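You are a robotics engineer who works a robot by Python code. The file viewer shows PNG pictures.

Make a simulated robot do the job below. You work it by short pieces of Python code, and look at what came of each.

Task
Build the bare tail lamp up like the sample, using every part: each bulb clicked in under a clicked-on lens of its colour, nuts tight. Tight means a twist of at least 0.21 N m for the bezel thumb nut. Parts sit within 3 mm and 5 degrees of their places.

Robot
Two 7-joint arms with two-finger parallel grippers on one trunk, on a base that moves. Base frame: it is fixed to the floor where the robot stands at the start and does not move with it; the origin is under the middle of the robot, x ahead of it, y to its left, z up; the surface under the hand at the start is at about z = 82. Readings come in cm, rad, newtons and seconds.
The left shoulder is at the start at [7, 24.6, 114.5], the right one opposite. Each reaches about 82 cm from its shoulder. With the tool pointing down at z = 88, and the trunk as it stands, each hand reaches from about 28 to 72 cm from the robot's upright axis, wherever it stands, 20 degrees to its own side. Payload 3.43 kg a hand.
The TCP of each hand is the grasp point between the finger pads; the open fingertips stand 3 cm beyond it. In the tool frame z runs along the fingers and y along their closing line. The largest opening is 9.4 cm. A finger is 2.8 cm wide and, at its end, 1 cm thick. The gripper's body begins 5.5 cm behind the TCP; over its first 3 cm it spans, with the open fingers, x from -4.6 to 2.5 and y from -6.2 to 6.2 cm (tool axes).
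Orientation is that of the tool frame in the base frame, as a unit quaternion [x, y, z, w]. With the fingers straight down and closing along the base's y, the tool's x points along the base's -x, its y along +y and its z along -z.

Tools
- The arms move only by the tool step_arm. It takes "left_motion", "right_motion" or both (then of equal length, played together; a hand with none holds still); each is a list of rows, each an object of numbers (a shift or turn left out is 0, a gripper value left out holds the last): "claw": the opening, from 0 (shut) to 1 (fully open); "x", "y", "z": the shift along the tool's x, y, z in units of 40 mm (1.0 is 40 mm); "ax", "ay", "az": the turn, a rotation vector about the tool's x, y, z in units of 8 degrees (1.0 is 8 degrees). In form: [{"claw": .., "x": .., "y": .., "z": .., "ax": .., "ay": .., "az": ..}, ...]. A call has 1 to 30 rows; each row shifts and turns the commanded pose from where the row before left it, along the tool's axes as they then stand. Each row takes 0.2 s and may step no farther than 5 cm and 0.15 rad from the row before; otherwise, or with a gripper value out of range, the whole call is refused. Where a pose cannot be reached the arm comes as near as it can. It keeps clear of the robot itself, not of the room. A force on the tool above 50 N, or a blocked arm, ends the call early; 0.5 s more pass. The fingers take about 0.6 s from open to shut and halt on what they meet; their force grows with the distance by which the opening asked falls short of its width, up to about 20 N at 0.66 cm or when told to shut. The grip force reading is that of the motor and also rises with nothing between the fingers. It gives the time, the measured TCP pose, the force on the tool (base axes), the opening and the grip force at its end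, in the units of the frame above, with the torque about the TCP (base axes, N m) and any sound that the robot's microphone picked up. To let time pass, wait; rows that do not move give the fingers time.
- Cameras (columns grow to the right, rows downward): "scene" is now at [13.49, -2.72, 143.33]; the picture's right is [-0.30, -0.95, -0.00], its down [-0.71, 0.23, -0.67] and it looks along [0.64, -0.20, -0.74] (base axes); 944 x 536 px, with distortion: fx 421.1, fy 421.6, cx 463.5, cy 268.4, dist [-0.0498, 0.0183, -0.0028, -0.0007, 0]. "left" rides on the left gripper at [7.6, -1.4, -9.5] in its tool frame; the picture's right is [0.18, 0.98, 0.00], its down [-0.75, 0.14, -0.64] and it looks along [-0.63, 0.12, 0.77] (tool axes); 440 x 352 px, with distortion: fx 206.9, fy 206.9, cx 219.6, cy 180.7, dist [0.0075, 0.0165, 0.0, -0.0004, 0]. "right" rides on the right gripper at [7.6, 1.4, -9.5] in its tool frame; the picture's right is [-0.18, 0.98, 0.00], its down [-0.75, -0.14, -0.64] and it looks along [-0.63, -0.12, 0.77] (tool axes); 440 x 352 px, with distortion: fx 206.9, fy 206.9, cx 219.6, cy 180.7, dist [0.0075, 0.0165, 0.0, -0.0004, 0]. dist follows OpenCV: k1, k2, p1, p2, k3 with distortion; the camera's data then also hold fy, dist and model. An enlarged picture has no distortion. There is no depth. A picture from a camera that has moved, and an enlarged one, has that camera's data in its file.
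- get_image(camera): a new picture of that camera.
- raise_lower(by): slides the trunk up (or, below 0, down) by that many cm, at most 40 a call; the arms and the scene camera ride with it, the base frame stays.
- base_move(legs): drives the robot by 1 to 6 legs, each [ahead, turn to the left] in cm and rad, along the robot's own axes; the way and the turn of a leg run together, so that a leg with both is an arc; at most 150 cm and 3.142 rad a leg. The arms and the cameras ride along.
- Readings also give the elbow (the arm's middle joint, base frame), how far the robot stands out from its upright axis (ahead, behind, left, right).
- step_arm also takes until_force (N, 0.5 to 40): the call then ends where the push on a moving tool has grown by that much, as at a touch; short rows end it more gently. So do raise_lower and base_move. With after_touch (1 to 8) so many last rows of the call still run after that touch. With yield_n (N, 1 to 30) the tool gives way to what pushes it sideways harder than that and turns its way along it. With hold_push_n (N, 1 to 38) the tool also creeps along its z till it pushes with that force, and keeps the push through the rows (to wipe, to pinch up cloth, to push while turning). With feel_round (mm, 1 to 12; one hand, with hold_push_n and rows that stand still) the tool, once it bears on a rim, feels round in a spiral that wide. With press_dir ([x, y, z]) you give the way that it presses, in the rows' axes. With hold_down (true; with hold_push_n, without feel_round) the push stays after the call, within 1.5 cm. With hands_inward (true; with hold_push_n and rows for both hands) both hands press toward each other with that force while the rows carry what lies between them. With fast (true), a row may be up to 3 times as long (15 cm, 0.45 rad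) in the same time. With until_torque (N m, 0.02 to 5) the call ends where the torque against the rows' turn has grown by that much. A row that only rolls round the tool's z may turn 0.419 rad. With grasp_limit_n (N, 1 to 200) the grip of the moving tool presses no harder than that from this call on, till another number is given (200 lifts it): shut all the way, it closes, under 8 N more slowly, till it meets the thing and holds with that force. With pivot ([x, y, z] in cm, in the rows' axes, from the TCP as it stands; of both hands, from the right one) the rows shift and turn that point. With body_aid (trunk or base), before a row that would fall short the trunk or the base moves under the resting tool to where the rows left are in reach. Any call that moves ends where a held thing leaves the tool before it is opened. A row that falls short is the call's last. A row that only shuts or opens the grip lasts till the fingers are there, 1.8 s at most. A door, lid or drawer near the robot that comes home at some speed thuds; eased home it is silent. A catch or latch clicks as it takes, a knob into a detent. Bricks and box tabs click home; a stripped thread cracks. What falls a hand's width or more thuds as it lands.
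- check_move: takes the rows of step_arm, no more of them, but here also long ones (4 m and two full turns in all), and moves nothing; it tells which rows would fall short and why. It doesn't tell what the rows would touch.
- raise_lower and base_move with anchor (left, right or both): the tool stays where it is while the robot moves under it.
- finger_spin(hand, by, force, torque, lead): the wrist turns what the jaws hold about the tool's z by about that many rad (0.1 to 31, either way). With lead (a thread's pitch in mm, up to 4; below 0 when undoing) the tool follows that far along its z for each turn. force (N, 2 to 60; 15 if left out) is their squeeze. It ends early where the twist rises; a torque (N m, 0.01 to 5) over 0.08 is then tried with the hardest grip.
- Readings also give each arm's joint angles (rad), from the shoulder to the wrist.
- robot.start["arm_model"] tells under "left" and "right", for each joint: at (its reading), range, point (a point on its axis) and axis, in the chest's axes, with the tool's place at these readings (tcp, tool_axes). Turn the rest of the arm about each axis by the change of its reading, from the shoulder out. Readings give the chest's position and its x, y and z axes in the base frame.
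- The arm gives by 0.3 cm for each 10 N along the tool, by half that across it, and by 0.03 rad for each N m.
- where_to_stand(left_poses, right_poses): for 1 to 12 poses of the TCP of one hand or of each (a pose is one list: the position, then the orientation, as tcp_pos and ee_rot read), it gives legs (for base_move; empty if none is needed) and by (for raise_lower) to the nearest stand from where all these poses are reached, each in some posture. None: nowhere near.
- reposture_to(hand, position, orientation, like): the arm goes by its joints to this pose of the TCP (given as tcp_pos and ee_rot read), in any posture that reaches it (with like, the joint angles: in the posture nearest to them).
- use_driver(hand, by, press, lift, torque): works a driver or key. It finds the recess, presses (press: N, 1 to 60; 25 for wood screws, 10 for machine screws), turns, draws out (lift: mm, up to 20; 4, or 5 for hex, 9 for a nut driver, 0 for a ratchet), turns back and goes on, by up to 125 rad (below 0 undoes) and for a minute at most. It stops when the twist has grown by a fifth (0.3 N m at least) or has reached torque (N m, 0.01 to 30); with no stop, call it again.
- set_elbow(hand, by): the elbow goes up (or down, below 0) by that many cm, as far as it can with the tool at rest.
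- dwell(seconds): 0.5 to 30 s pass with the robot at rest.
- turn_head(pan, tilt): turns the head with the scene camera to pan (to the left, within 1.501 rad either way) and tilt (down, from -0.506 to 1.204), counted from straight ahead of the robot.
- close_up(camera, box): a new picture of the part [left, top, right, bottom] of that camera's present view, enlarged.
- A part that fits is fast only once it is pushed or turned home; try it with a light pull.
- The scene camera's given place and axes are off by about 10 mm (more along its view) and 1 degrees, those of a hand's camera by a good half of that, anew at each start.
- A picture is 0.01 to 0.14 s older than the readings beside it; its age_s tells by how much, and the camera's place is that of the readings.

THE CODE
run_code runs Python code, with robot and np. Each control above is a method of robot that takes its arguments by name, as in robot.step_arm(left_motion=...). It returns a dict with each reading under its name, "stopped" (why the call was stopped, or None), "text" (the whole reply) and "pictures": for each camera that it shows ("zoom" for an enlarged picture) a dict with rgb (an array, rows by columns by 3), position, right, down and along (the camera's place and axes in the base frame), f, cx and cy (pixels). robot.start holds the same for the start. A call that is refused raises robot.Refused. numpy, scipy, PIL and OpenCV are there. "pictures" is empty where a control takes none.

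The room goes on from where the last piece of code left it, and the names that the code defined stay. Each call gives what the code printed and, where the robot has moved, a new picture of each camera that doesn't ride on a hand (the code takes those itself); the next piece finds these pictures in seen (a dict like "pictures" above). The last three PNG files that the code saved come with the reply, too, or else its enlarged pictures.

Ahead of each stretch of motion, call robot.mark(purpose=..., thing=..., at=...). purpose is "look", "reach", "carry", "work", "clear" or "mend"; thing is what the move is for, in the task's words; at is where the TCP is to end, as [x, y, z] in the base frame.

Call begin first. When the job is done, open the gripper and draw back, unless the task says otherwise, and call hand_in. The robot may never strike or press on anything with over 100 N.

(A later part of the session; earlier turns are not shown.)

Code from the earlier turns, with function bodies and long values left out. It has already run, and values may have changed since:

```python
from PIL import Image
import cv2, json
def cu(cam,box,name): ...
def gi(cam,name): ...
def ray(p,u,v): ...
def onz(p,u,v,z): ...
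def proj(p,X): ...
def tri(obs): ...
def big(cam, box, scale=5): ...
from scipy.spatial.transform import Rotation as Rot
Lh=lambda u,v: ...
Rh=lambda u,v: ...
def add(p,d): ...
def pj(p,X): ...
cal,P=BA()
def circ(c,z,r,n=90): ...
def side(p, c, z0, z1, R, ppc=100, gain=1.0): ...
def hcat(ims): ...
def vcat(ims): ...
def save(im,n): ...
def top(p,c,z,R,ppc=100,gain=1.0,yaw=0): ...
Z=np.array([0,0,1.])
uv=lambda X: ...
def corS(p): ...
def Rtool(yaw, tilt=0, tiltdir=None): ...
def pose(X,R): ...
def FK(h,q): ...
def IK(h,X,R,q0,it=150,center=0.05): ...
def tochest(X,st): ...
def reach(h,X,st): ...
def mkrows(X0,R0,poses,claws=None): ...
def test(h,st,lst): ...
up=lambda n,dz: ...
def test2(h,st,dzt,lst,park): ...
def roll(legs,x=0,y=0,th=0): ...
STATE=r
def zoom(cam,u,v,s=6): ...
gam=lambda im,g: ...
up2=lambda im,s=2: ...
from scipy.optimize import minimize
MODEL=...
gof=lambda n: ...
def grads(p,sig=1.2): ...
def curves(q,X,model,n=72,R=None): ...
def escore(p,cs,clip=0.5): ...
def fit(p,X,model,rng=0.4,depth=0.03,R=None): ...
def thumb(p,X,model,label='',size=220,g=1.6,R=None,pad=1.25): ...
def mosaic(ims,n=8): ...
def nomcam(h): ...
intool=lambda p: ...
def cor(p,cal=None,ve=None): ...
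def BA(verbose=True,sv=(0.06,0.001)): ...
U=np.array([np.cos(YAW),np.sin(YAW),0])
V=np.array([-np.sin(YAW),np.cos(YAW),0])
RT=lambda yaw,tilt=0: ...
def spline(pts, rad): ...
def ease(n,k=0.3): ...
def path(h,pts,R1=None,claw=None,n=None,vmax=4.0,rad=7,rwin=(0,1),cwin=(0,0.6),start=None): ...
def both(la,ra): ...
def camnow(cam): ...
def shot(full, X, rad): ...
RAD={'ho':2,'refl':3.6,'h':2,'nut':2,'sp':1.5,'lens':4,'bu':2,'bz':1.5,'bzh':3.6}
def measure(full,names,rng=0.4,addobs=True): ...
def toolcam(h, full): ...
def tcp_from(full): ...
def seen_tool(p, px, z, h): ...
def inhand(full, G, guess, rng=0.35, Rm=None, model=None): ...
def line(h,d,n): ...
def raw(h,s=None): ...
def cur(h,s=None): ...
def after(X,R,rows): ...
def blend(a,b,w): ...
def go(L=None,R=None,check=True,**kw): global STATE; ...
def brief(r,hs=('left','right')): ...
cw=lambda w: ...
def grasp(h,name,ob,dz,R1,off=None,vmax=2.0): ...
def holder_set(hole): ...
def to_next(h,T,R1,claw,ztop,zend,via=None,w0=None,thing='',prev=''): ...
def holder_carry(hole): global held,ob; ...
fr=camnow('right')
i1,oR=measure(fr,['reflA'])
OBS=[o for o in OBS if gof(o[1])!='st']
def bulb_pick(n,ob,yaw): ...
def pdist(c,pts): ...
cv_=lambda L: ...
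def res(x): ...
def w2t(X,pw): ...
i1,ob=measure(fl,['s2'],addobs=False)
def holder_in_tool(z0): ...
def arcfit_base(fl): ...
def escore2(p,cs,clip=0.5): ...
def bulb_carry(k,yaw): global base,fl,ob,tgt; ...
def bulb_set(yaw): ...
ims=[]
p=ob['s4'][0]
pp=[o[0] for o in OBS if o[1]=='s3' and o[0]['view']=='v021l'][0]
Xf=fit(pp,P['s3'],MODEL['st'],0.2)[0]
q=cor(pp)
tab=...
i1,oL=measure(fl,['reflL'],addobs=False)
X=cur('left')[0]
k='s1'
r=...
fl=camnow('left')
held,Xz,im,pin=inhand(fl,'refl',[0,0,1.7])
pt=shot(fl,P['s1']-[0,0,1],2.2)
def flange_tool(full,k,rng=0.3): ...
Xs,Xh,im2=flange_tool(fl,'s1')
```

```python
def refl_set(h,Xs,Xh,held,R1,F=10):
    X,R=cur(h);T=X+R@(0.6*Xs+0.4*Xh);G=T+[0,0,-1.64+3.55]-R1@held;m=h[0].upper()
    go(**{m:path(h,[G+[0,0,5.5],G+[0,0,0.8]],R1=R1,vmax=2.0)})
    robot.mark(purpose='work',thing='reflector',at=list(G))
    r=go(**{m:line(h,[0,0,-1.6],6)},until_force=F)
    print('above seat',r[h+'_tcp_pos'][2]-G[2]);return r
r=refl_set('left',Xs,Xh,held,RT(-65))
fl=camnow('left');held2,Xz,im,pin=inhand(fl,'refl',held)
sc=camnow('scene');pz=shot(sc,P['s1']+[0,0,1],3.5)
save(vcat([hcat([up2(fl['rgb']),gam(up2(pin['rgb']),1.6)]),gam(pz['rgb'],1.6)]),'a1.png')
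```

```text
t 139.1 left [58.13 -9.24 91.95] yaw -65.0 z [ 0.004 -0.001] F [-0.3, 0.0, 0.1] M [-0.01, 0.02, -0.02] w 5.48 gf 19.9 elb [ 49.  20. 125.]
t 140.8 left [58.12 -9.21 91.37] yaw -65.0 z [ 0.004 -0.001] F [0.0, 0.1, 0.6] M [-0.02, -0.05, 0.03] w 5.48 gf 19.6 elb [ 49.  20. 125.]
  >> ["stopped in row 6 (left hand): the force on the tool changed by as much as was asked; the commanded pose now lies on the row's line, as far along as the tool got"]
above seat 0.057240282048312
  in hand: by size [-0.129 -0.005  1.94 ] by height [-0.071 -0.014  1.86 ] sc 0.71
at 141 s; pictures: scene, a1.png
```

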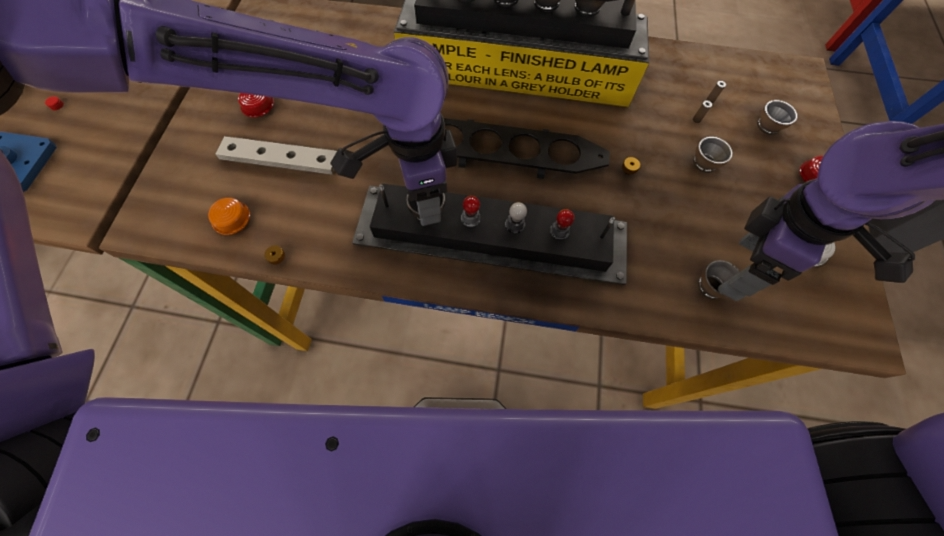

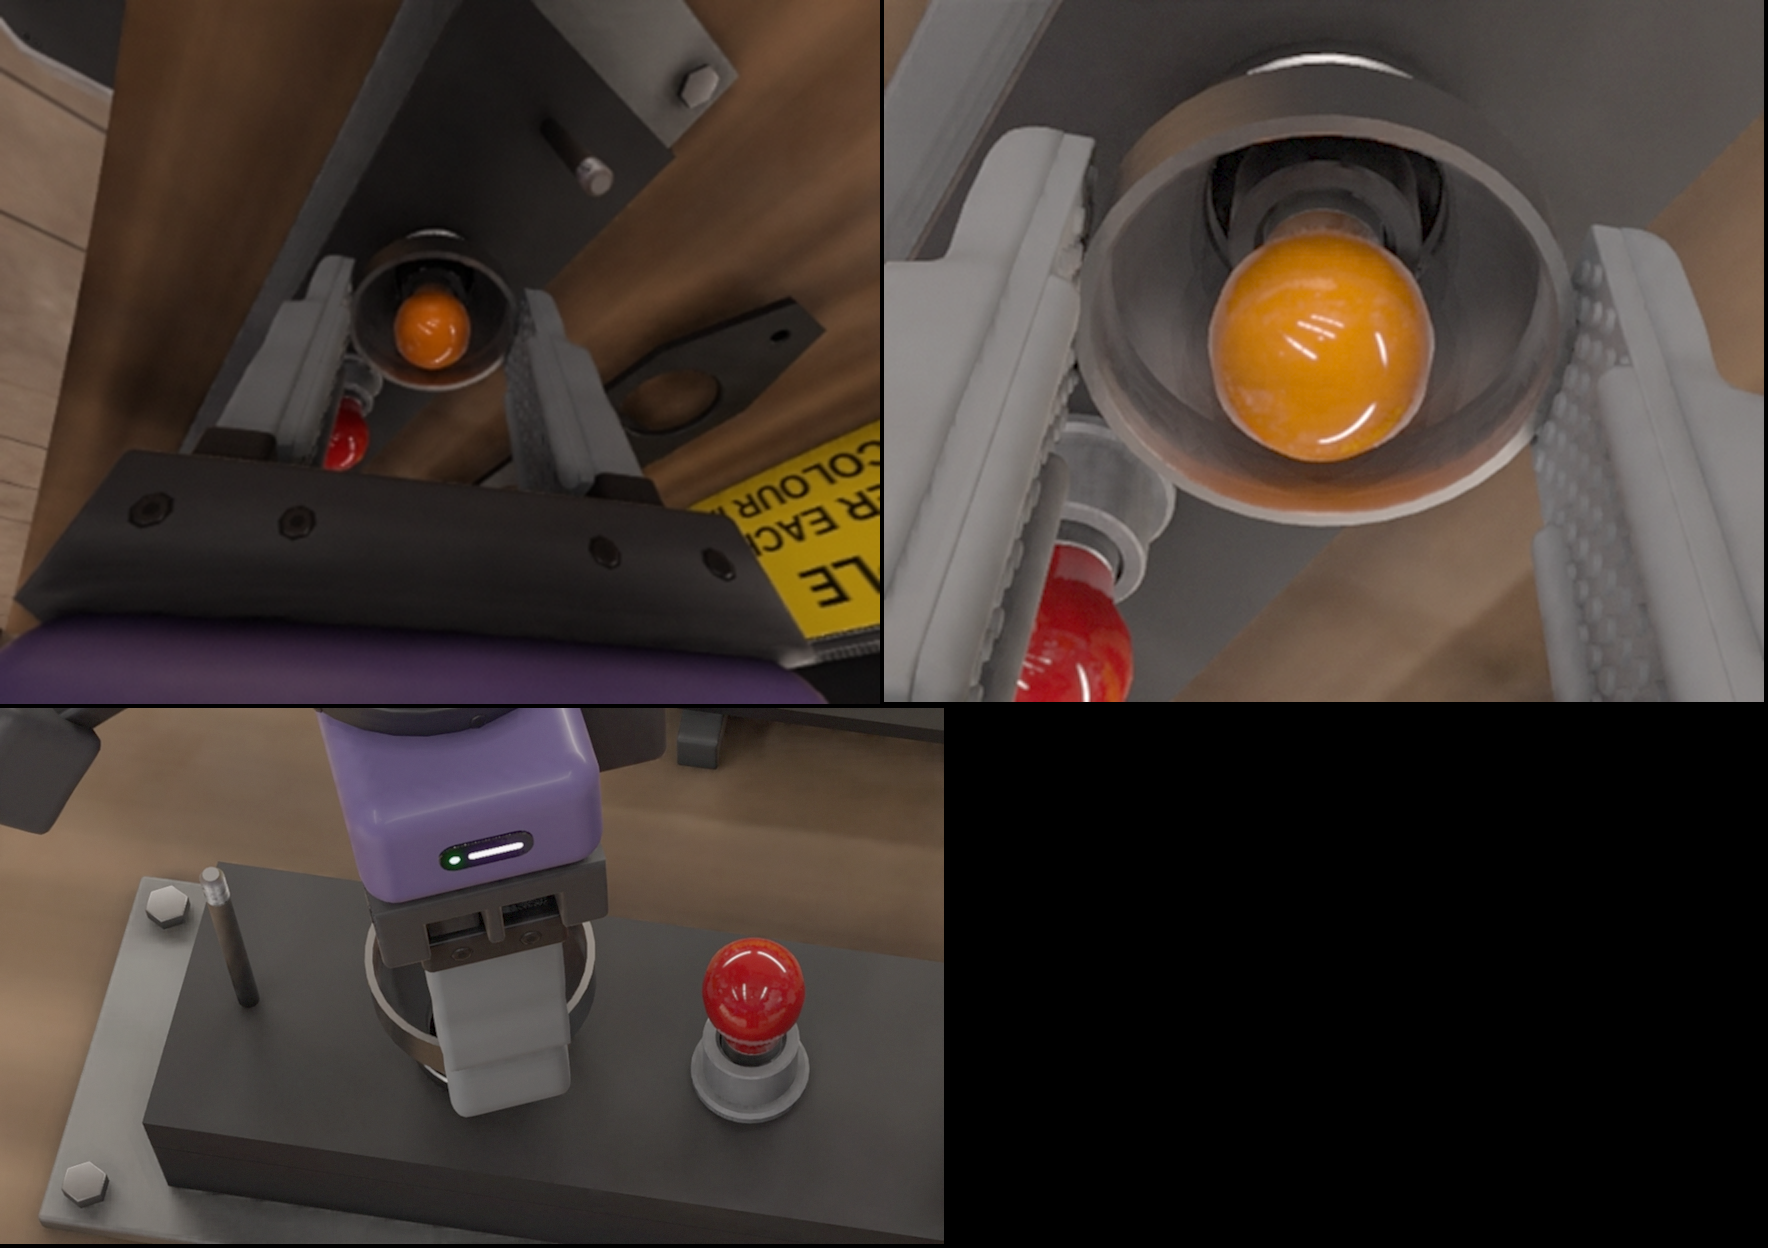

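```python
def seatcheck(full,held):
    ft=intool(full);ft['view']=None;p=intool(shot(ft,held+[0,0,2.6],1.9));p['view']=None;q=cor(p)
    im=gam(up2(p['rgb']),2.4);t=np.radians(np.linspace(-180,180,60))
    for dz,r,col in[(1.91,1.2,(0,255,0)),(3.1,1.54,(255,255,0)),(3.38,1.495,(0,255,255))]:
        for c in pj(q,held+np.stack([r*np.cos(t),r*np.sin(t),0*t+dz],1)):cv2.circle(im,tuple(np.round(c*2+.5).astype(int)),1,col,-1)
    return im
save(seatcheck(fl,(held+held2)/2),'a1.png')
```

```text
at 141 s; pictures: a1.png
```

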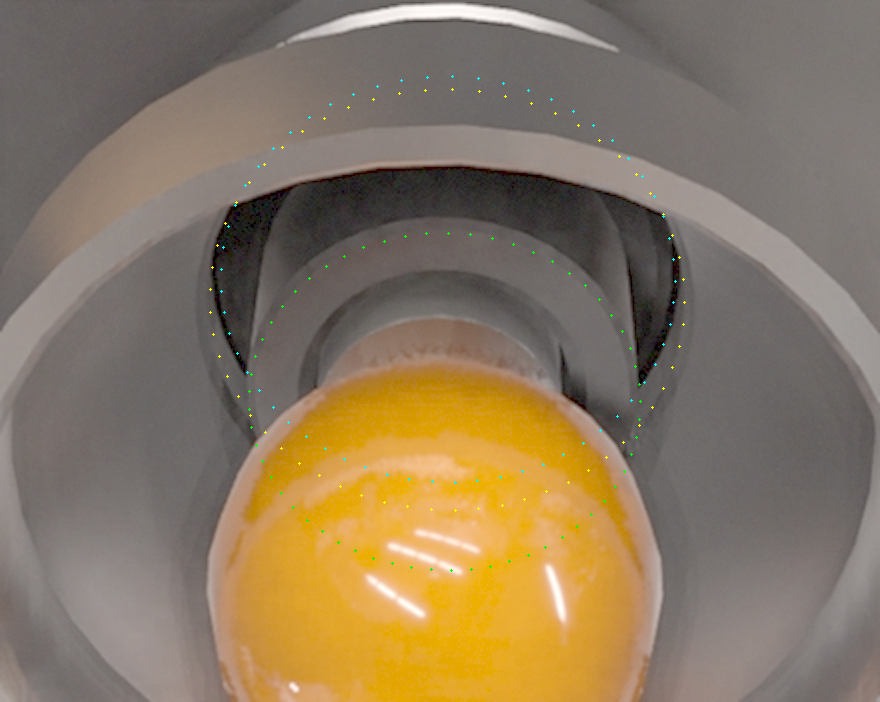

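```python
to_next('left',P['lensO'],RT(-65),7.8,97,92,thing='lens',prev='reflector')
fl=camnow('left');pl=shot(fl,P['lensO']-[0,0,1.2],3.8)
sc=camnow('scene');pz=shot(sc,P['s1']+[0,0,1],3.5);pz2=shot(sc,P['lensW']-[0,0,1],3.5)
save(vcat([hcat([up2(fl['rgb']),gam(up2(pl['rgb']),1.3)]),hcat([gam(pz['rgb'],1.6),pz2['rgb']])]),'a1.png')
```

```text
t 141.6 left [58.24 -9.3  91.53] yaw -65.0 z [ 0.004 -0.001] F [-0.4, -0.2, 0.1] M [0.0, -0.04, 0.02] w 7.77 gf 0.0 elb [ 49.  20. 125.]
t 144.8 left [61.91 22.53 92.07] yaw -65.0 z [0. 0.] F [-0.4, -0.1, -0.1] M [0.01, -0.01, -0.01] w 7.77 gf 0.0 elb [ 35.  40. 119.]
at 145 s; pictures: scene, a1.png
```

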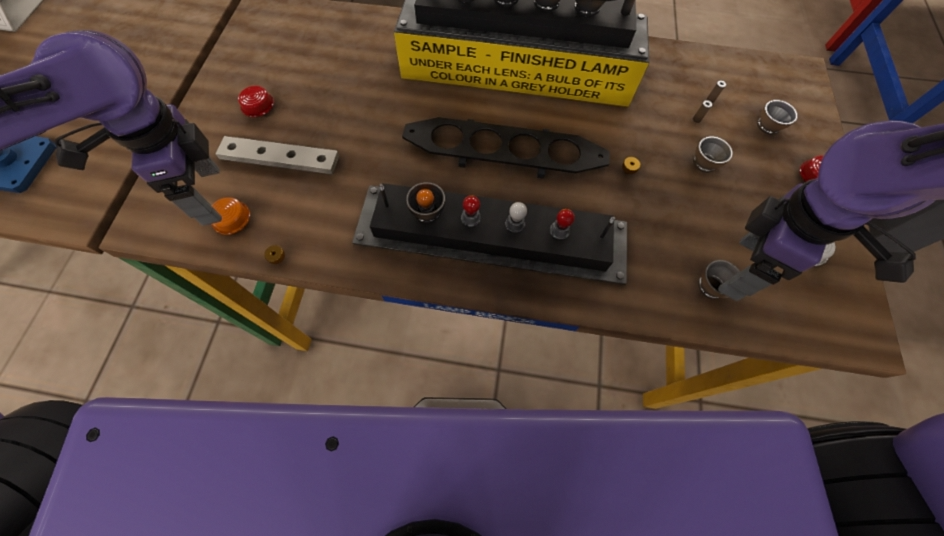

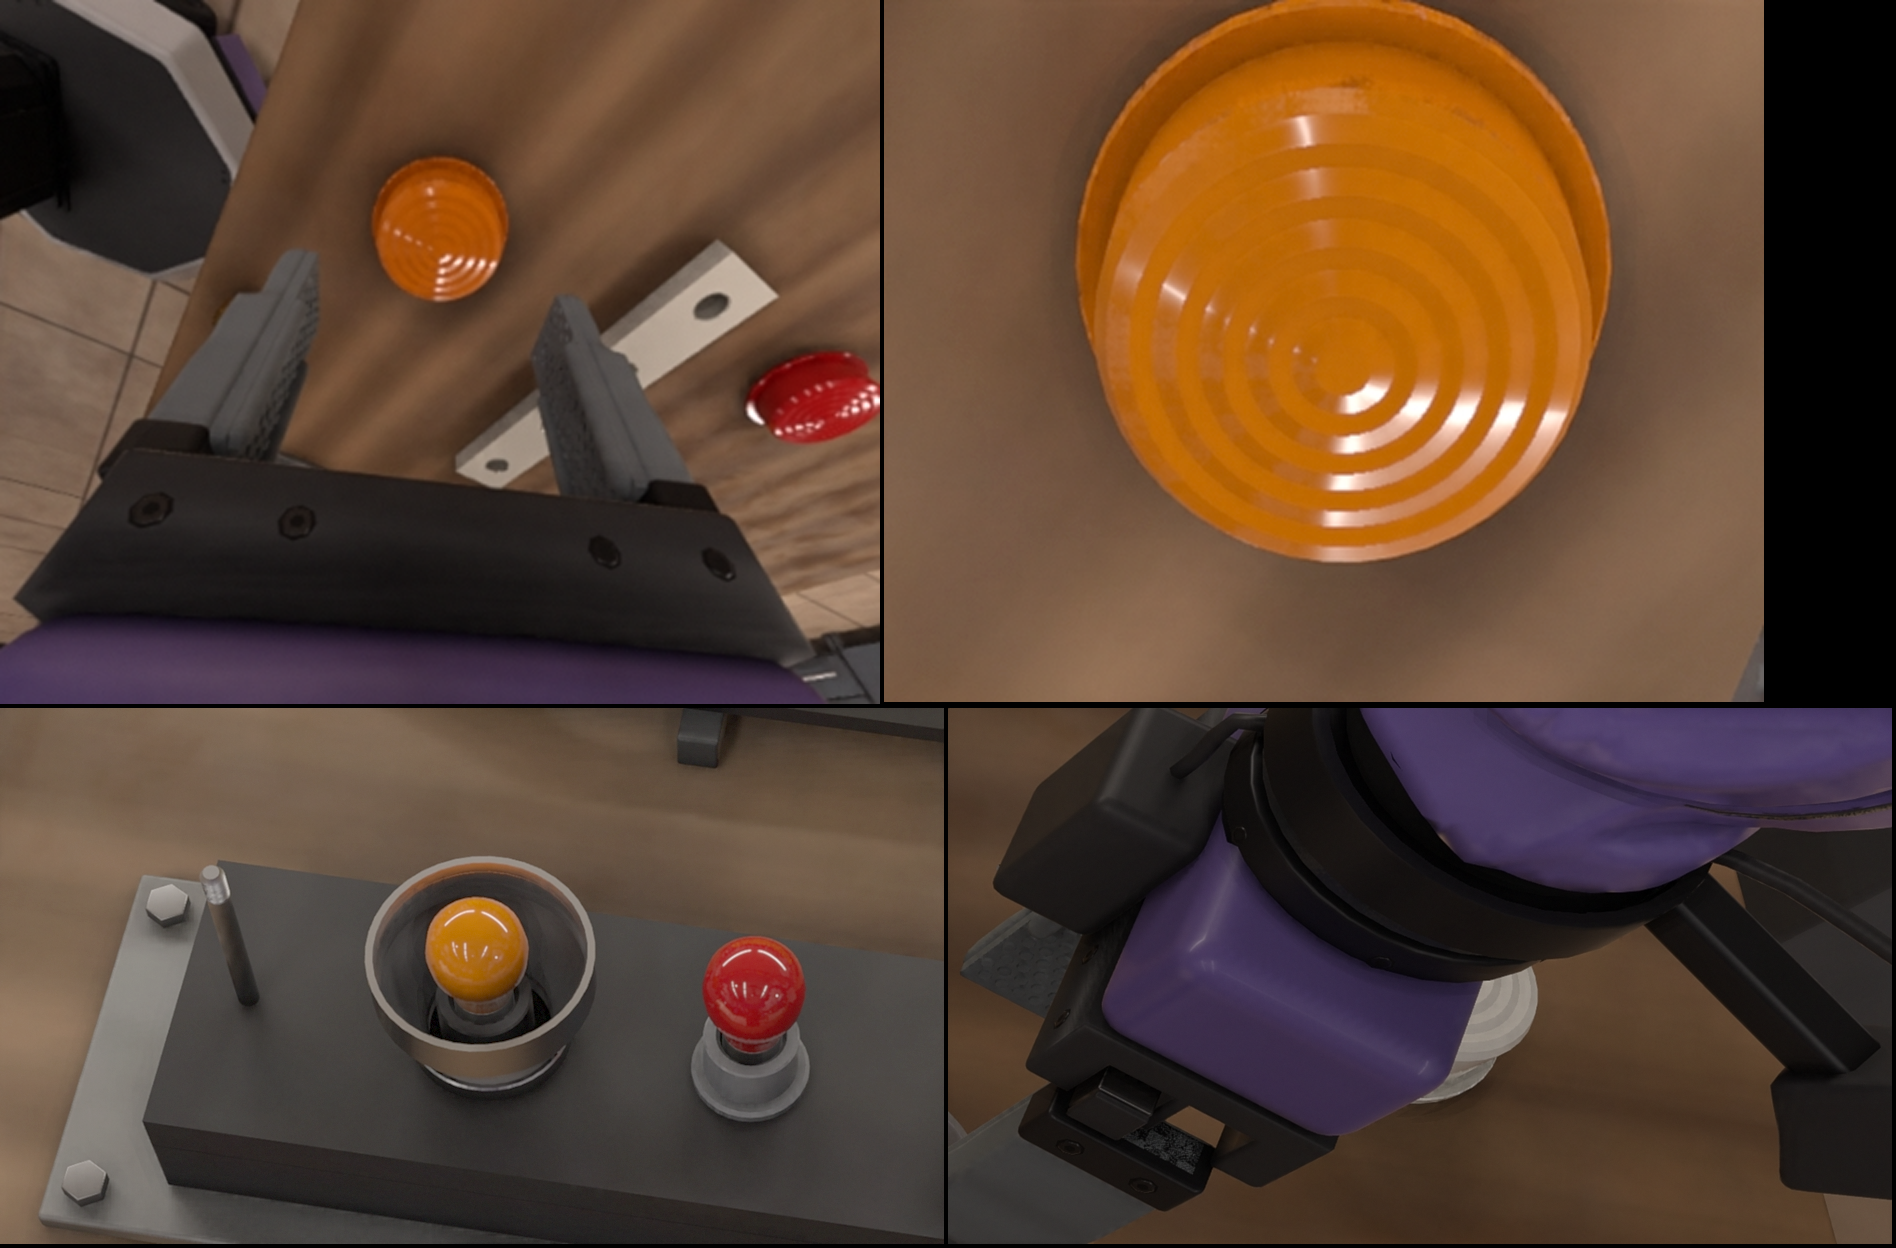

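```python
def refl_pick(n,R1,tilt=False):
    global fr
    fr=camnow('right');i1,o=measure(fr,[n])
    robot.mark(purpose='reach',thing='reflector',at=[*P[n][:2],87.3])
    r=grasp('right',n,o[n],1.7,R1)
    assert 5.2<r['right_grip_width']<5.7
def refl_carry(k,R1,guess=(0,0,1.7),Rm=None,pre=None):
    global fr,held,Xs,Xh
    robot.mark(purpose='carry',thing='reflector',at=[*P[k][:2],91.2])
    X=cur('right')[0]
    r=go(R=path('right',(pre or [[X[0],X[1],99.5]])+[np.r_[P[k][:2],100.5],np.r_[P[k][:2],98.8]],R1=R1,rwin=(0.15,0.9),rad=6))
    fr=camnow('right');held,Xz,im,pin=inhand(fr,'refl',guess,Rm=Rm)
    Xs,Xh,im2=flange_tool(fr,k)
    save(hcat([up2(fr['rgb']),im2,im]),'a1.png')
refl_pick('reflA',RT(65))
refl_carry('s2',RT(65))
```

```text
v043r reflA dxy [-0.06  -0.108] depth -0.001 sc 1.00
t 147.1 right [ 43.36 -52.15  87.3 ] yaw 65.1 z [0. 0.] F [0.3, -0.1, 0.8] M [0.0, 0.01, -0.01] w 5.48 gf 20.4 elb [ 29. -50. 137.]
Traceback (most recent call last):
  File "code53", line 17, in <module>
    refl_carry('s2',RT(65))
    ~~~~~~~~~~^^^^^^^^^^^^^
  File "code53", line 12, in refl_carry
    r=go(R=path('right',(pre or [[X[0],X[1],99.5]])+[np.r_[P[k][:2],100.5],np.r_[P[k][:2],98.8]],R1=R1,rwin=(0.15,0.9),rad=6))
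  File "code28", line 21, in go
    if 'every row is in reach' not in t: raise RuntimeError(t)
                                         ^^^^^^^^^^^^^^^^^^^^^
RuntimeError: right hand would fall short: row 9, 10, 11, 12, 13, 14 (row 9: the arm would meet the robot's body; short by 0.7 cm and 0.0 rad; another posture of the arm reaches the last pose; with body_aid the robot looks for a place from which the rows are in reach)
at 147 s; pictures: scene, 424_zoom.png
```

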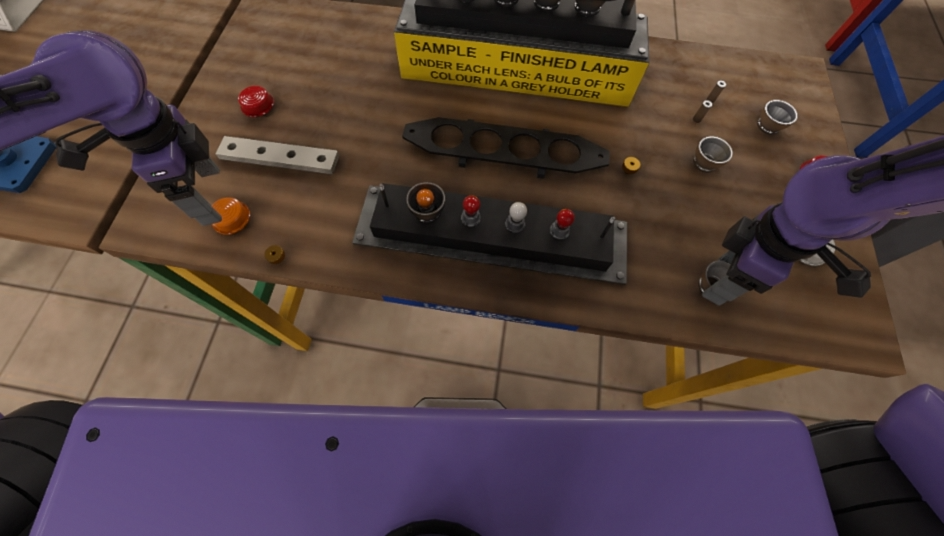

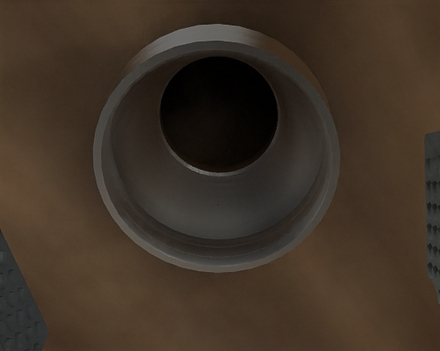

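```python
def chk(**a):
    a={{'L':'left_motion','R':'right_motion'}[k]:v for k,v in a.items()}
    try:return robot.check_move(**a)['text'][:150]
    except robot.Refused as e:return str(e)
X=cur('right')[0];k='s2';print(STATE['right_joint angles'])
for bow in[0,4,8]:
  for yaw in[55,65,80]:
    for zt in [98.5,100]:
        pts=[X+[0,0,5],np.r_[X[:2],zt]+U*(bow+1)+V*4,np.r_[P['s4'][:2],zt]+U*bow,np.r_[P[k][:2],zt],np.r_[P[k][:2],98]]
        print(bow,yaw,zt,chk(R=path('right',pts,R1=RT(yaw),rwin=(0.15,0.9),rad=6)))
```

```text
[2.702, 0.457, -0.363, 2.251, -0.541, -0.433, -0.801]
0 55 98.5 every row is in reach
0 55 100 every row is in reach
0 65 98.5 every row is in reach
0 65 100 every row is in reach
0 80 98.5 every row is in reach
0 80 100 every row is in reach
4 55 98.5 every row is in reach
4 55 100 every row is in reach
4 65 98.5 every row is in reach
4 65 100 every row is in reach
4 80 98.5 every row is in reach
4 80 100 every row is in reach
8 55 98.5 every row is in reach
8 55 100 every row is in reach
8 65 98.5 every row is in reach
8 65 100 every row is in reach
8 80 98.5 every row is in reach
8 80 100 every row is in reach
at 147 s; pictures: scene
```

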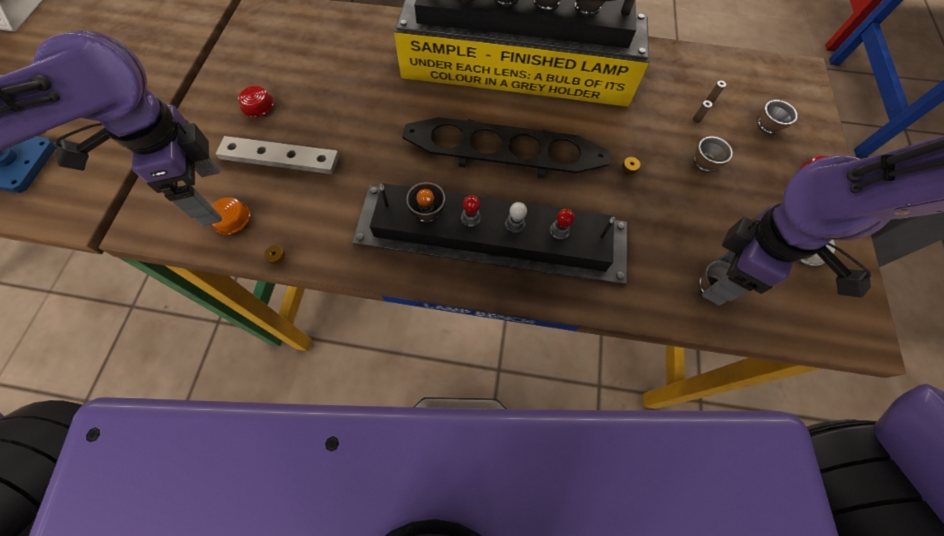

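```python
X=cur('right')[0]
refl_carry('s2',RT(65),pre=[X+[0,0,5],np.r_[X[:2],99.5]+U*4+V*4,np.r_[P['s4'][:2],100]+U*2])
```

```text
t 151.0 right [ 56.49 -15.8   98.81] yaw 65.1 z [0. 0.] F [0.0, -0.1, -0.3] M [0.0, 0.02, 0.0] w 5.48 gf 20.4 elb [ 34. -30. 138.]
  in hand: by size [ 0.078 -0.01   1.623] by height [ 0.026 -0.023  1.7  ] sc 0.81
  flange: guess [ 0.049 -0.067 11.332] by size [ 0.047 -0.155 11.137] by height [-0.019 -0.172 11.332] sc 1.69
at 151 s; pictures: scene
```

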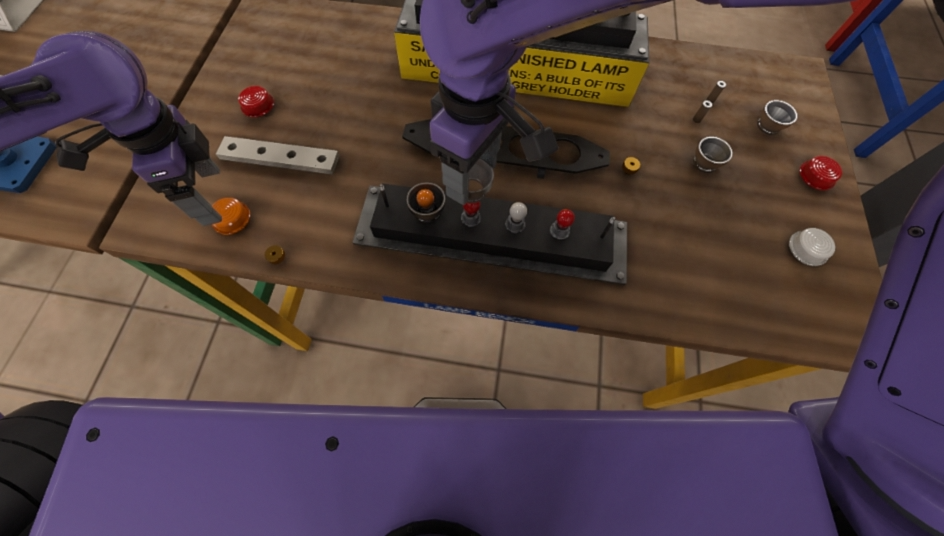

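```python
def save(im,n):
    s=min(1,1880/im.shape[1],1500/im.shape[0])
    if s<1: im=cv2.resize(im,None,fx=s,fy=s,interpolation=cv2.INTER_AREA)
    Image.fromarray(im).save(n)
save(np.array(Image.open('a1.png')),'a2.png')
```

```text
at 151 s; pictures: a2.png
```

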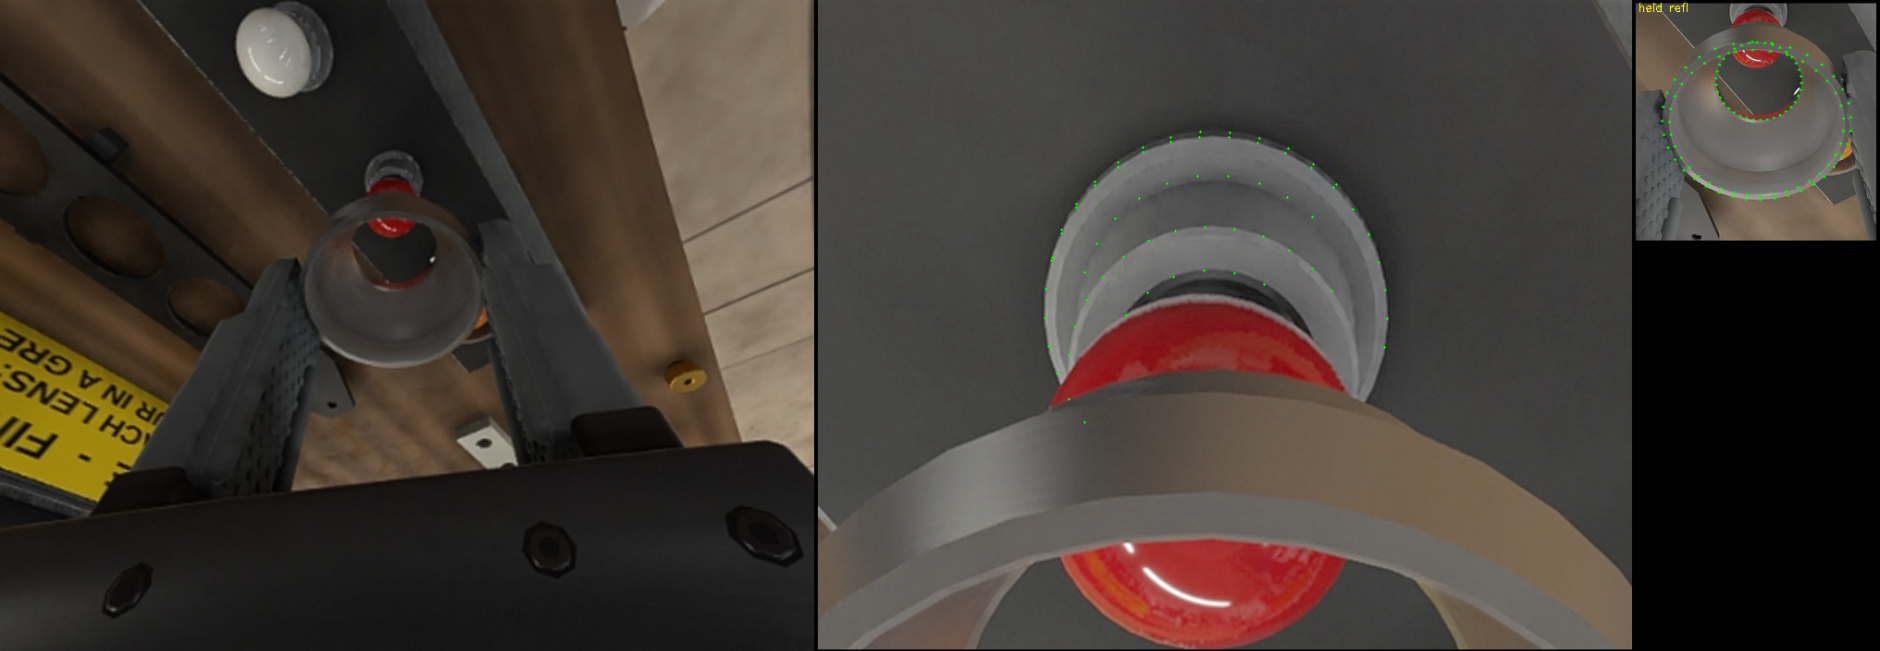

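```python
r=refl_set('right',Xs,0.5*(Xs+Xh),held,RT(65))
fr=camnow('right');held2,Xz,im,pin=inhand(fr,'refl',held)
save(hcat([up2(fr['rgb']),seatcheck(fr,held2)]),'a1.png')
```

```text
t 152.4 right [ 56.8  -16.03  92.03] yaw 65.1 z [-0.002 -0.001] F [0.4, 0.1, 0.1] M [0.04, 0.02, -0.01] w 5.48 gf 19.7 elb [ 37. -29. 135.]
t 154.1 right [ 56.61 -15.87  91.24] yaw 65.1 z [-0.002 -0.001] F [-0.9, 0.1, 0.3] M [-0.04, -0.03, -0.02] w 5.48 gf 19.8 elb [ 38. -29. 135.]
  >> ["stopped in row 6 (right hand): the force on the tool changed by as much as was asked; the commanded pose now lies on the row's line, as far along as the tool got"]
above seat 0.0790000072033763
  in hand: by size [ 0.074 -0.003  1.617] by height [ 0.07  -0.004  1.623] sc 0.96
at 154 s; pictures: scene, a1.png
```

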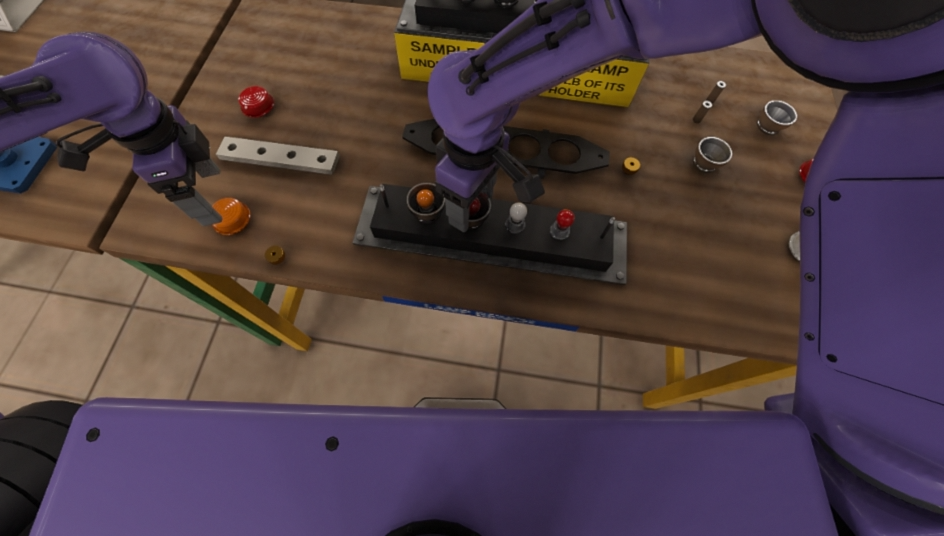

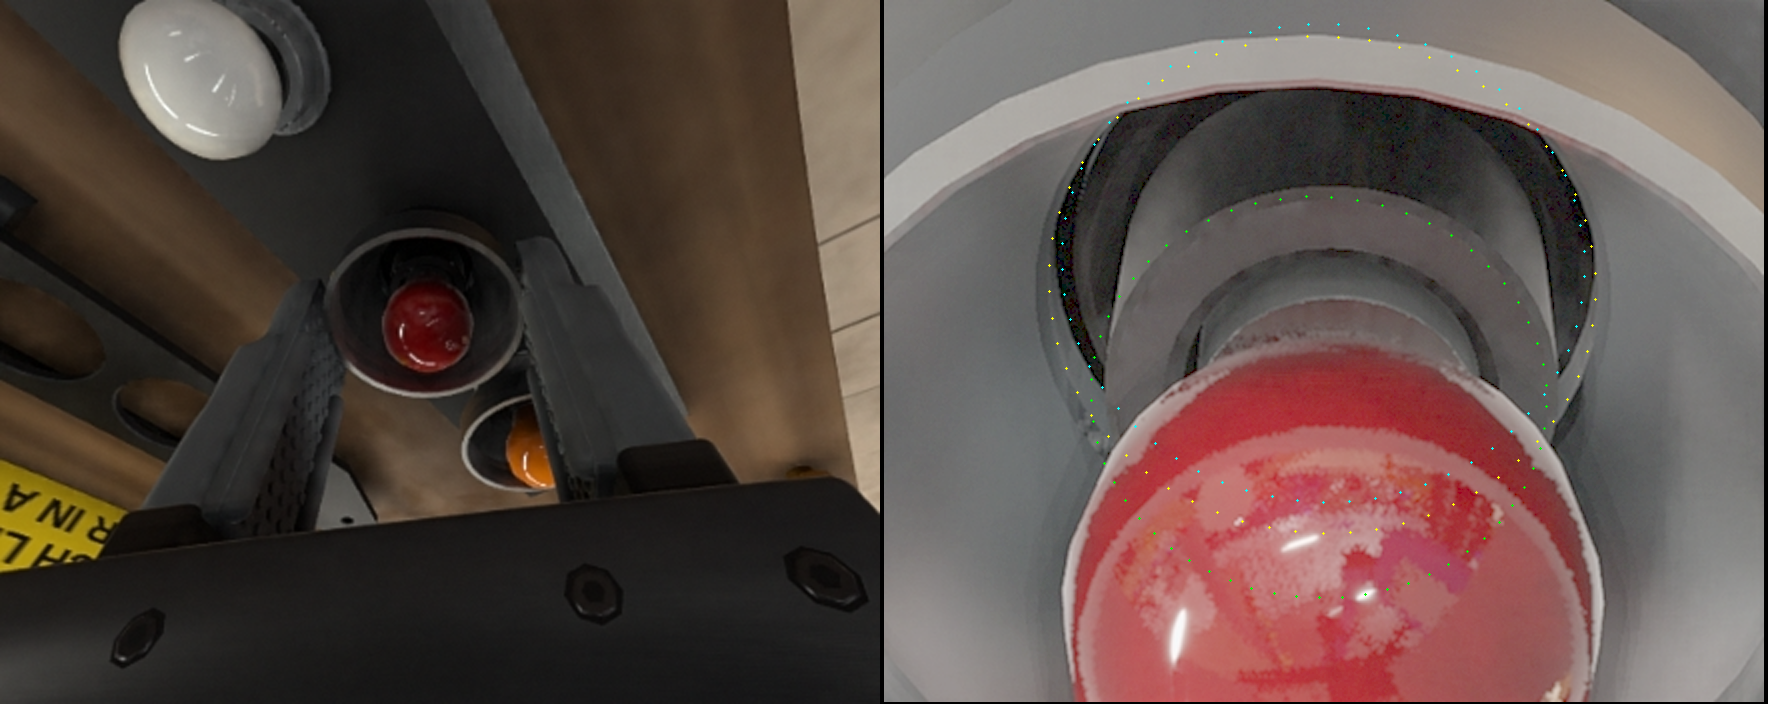

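```python
to_next('right',P['reflB'],RT(55),7.6,97.5,92,thing='reflector',prev='reflector')
refl_pick('reflB',RT(55))
X=cur('right')[0]
refl_carry('s3',RT(65),pre=[X+[0,0,5],np.r_[X[:2],99.5]-U*2+V*3])
```

```text
t 154.7 right [ 56.59 -15.89  91.12] yaw 65.1 z [-0.002 -0.001] F [0.2, 0.1, 0.0] M [-0.01, 0.0, 0.0] w 7.59 gf 0.0 elb [ 38. -29. 135.]
t 158.9 right [ 66.66 -58.79  91.99] yaw 55.4 z [-0.001  0.004] F [0.2, -0.1, -0.1] M [0.01, 0.01, -0.02] w 7.59 gf 0.1 elb [ 38. -51. 127.]
  v046r reflB dxy [-0.002 -0.054] depth -0.001 sc 0.96
t 160.9 right [ 66.45 -58.64  87.23] yaw 55.0 z [-0.001  0.004] F [-0.6, -0.1, 0.7] M [0.0, 0.03, 0.0] w 5.49 gf 20.3 elb [ 40. -51. 124.]
t 164.6 right [ 54.8  -22.54  98.73] yaw 65.0 z [ 0.002 -0.004] F [0.1, 0.2, 0.0] M [-0.01, 0.0, 0.0] w 5.49 gf 19.9 elb [ 32. -34. 140.]
  in hand: by size [ 0.01  -0.023  1.645] by height [-0.027 -0.033  1.7  ] sc 0.78
  flange: guess [-0.012  0.031 11.3  ] by size [-0.025  0.019 11.126] by height [-0.084  0.005 11.3  ] sc 1.65
at 165 s; pictures: scene, a1.png
```

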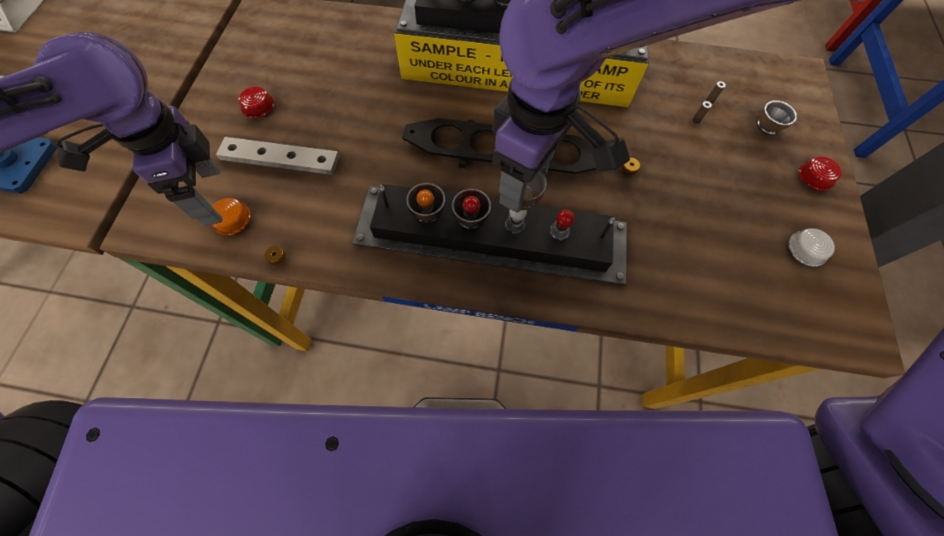

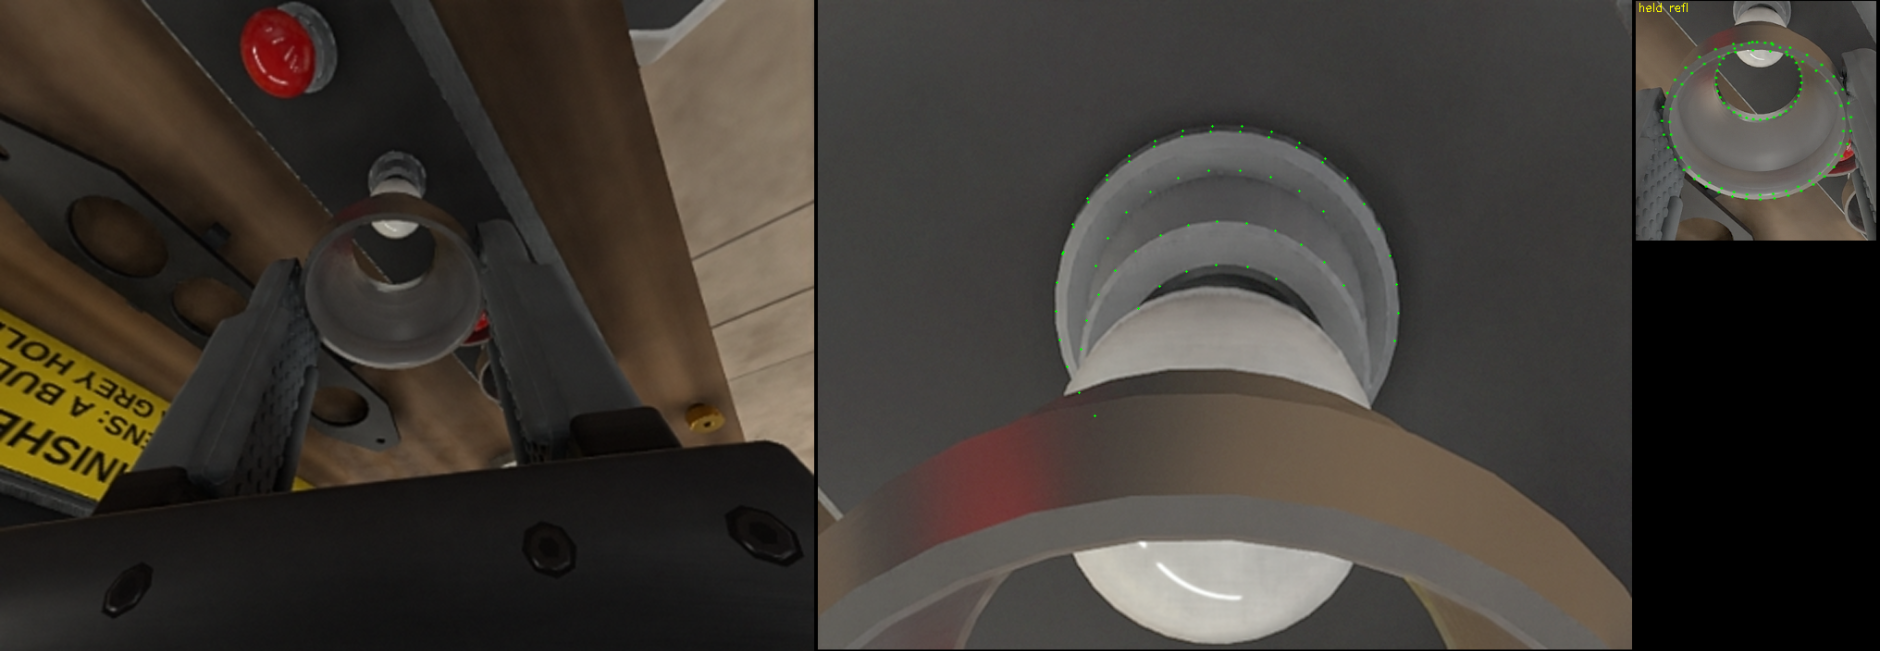

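```python
r=refl_set('right',Xs+[0.01,0.03,0],Xs+[0.01,0.03,0],held,RT(65))
fr=camnow('right');held2,Xz,im,pin=inhand(fr,'refl',held)
save(hcat([up2(fr['rgb']),seatcheck(fr,held2)]),'a1.png')
```

```text
t 166.1 right [ 54.94 -22.52  91.65] yaw 65.0 z [ 0.002 -0.004] F [0.2, 0.3, 0.4] M [0.04, -0.02, -0.02] w 5.49 gf 19.9 elb [ 36. -32. 137.]
t 167.8 right [ 54.86 -22.38  91.19] yaw 65.0 z [ 0.002 -0.004] F [-0.2, 0.3, 0.8] M [0.0, 0.02, 0.01] w 5.43 gf 19.6 elb [ 36. -32. 137.]
  >> ["stopped in row 6 (right hand): the force on the tool changed by as much as was asked; the commanded pose now lies on the row's line, as far along as the tool got"]
above seat -0.010636501231559237
  in hand: by size [ 0.032 -0.005  1.592] by height [-0.004 -0.014  1.645] sc 0.83
at 168 s; pictures: scene, a1.png
```

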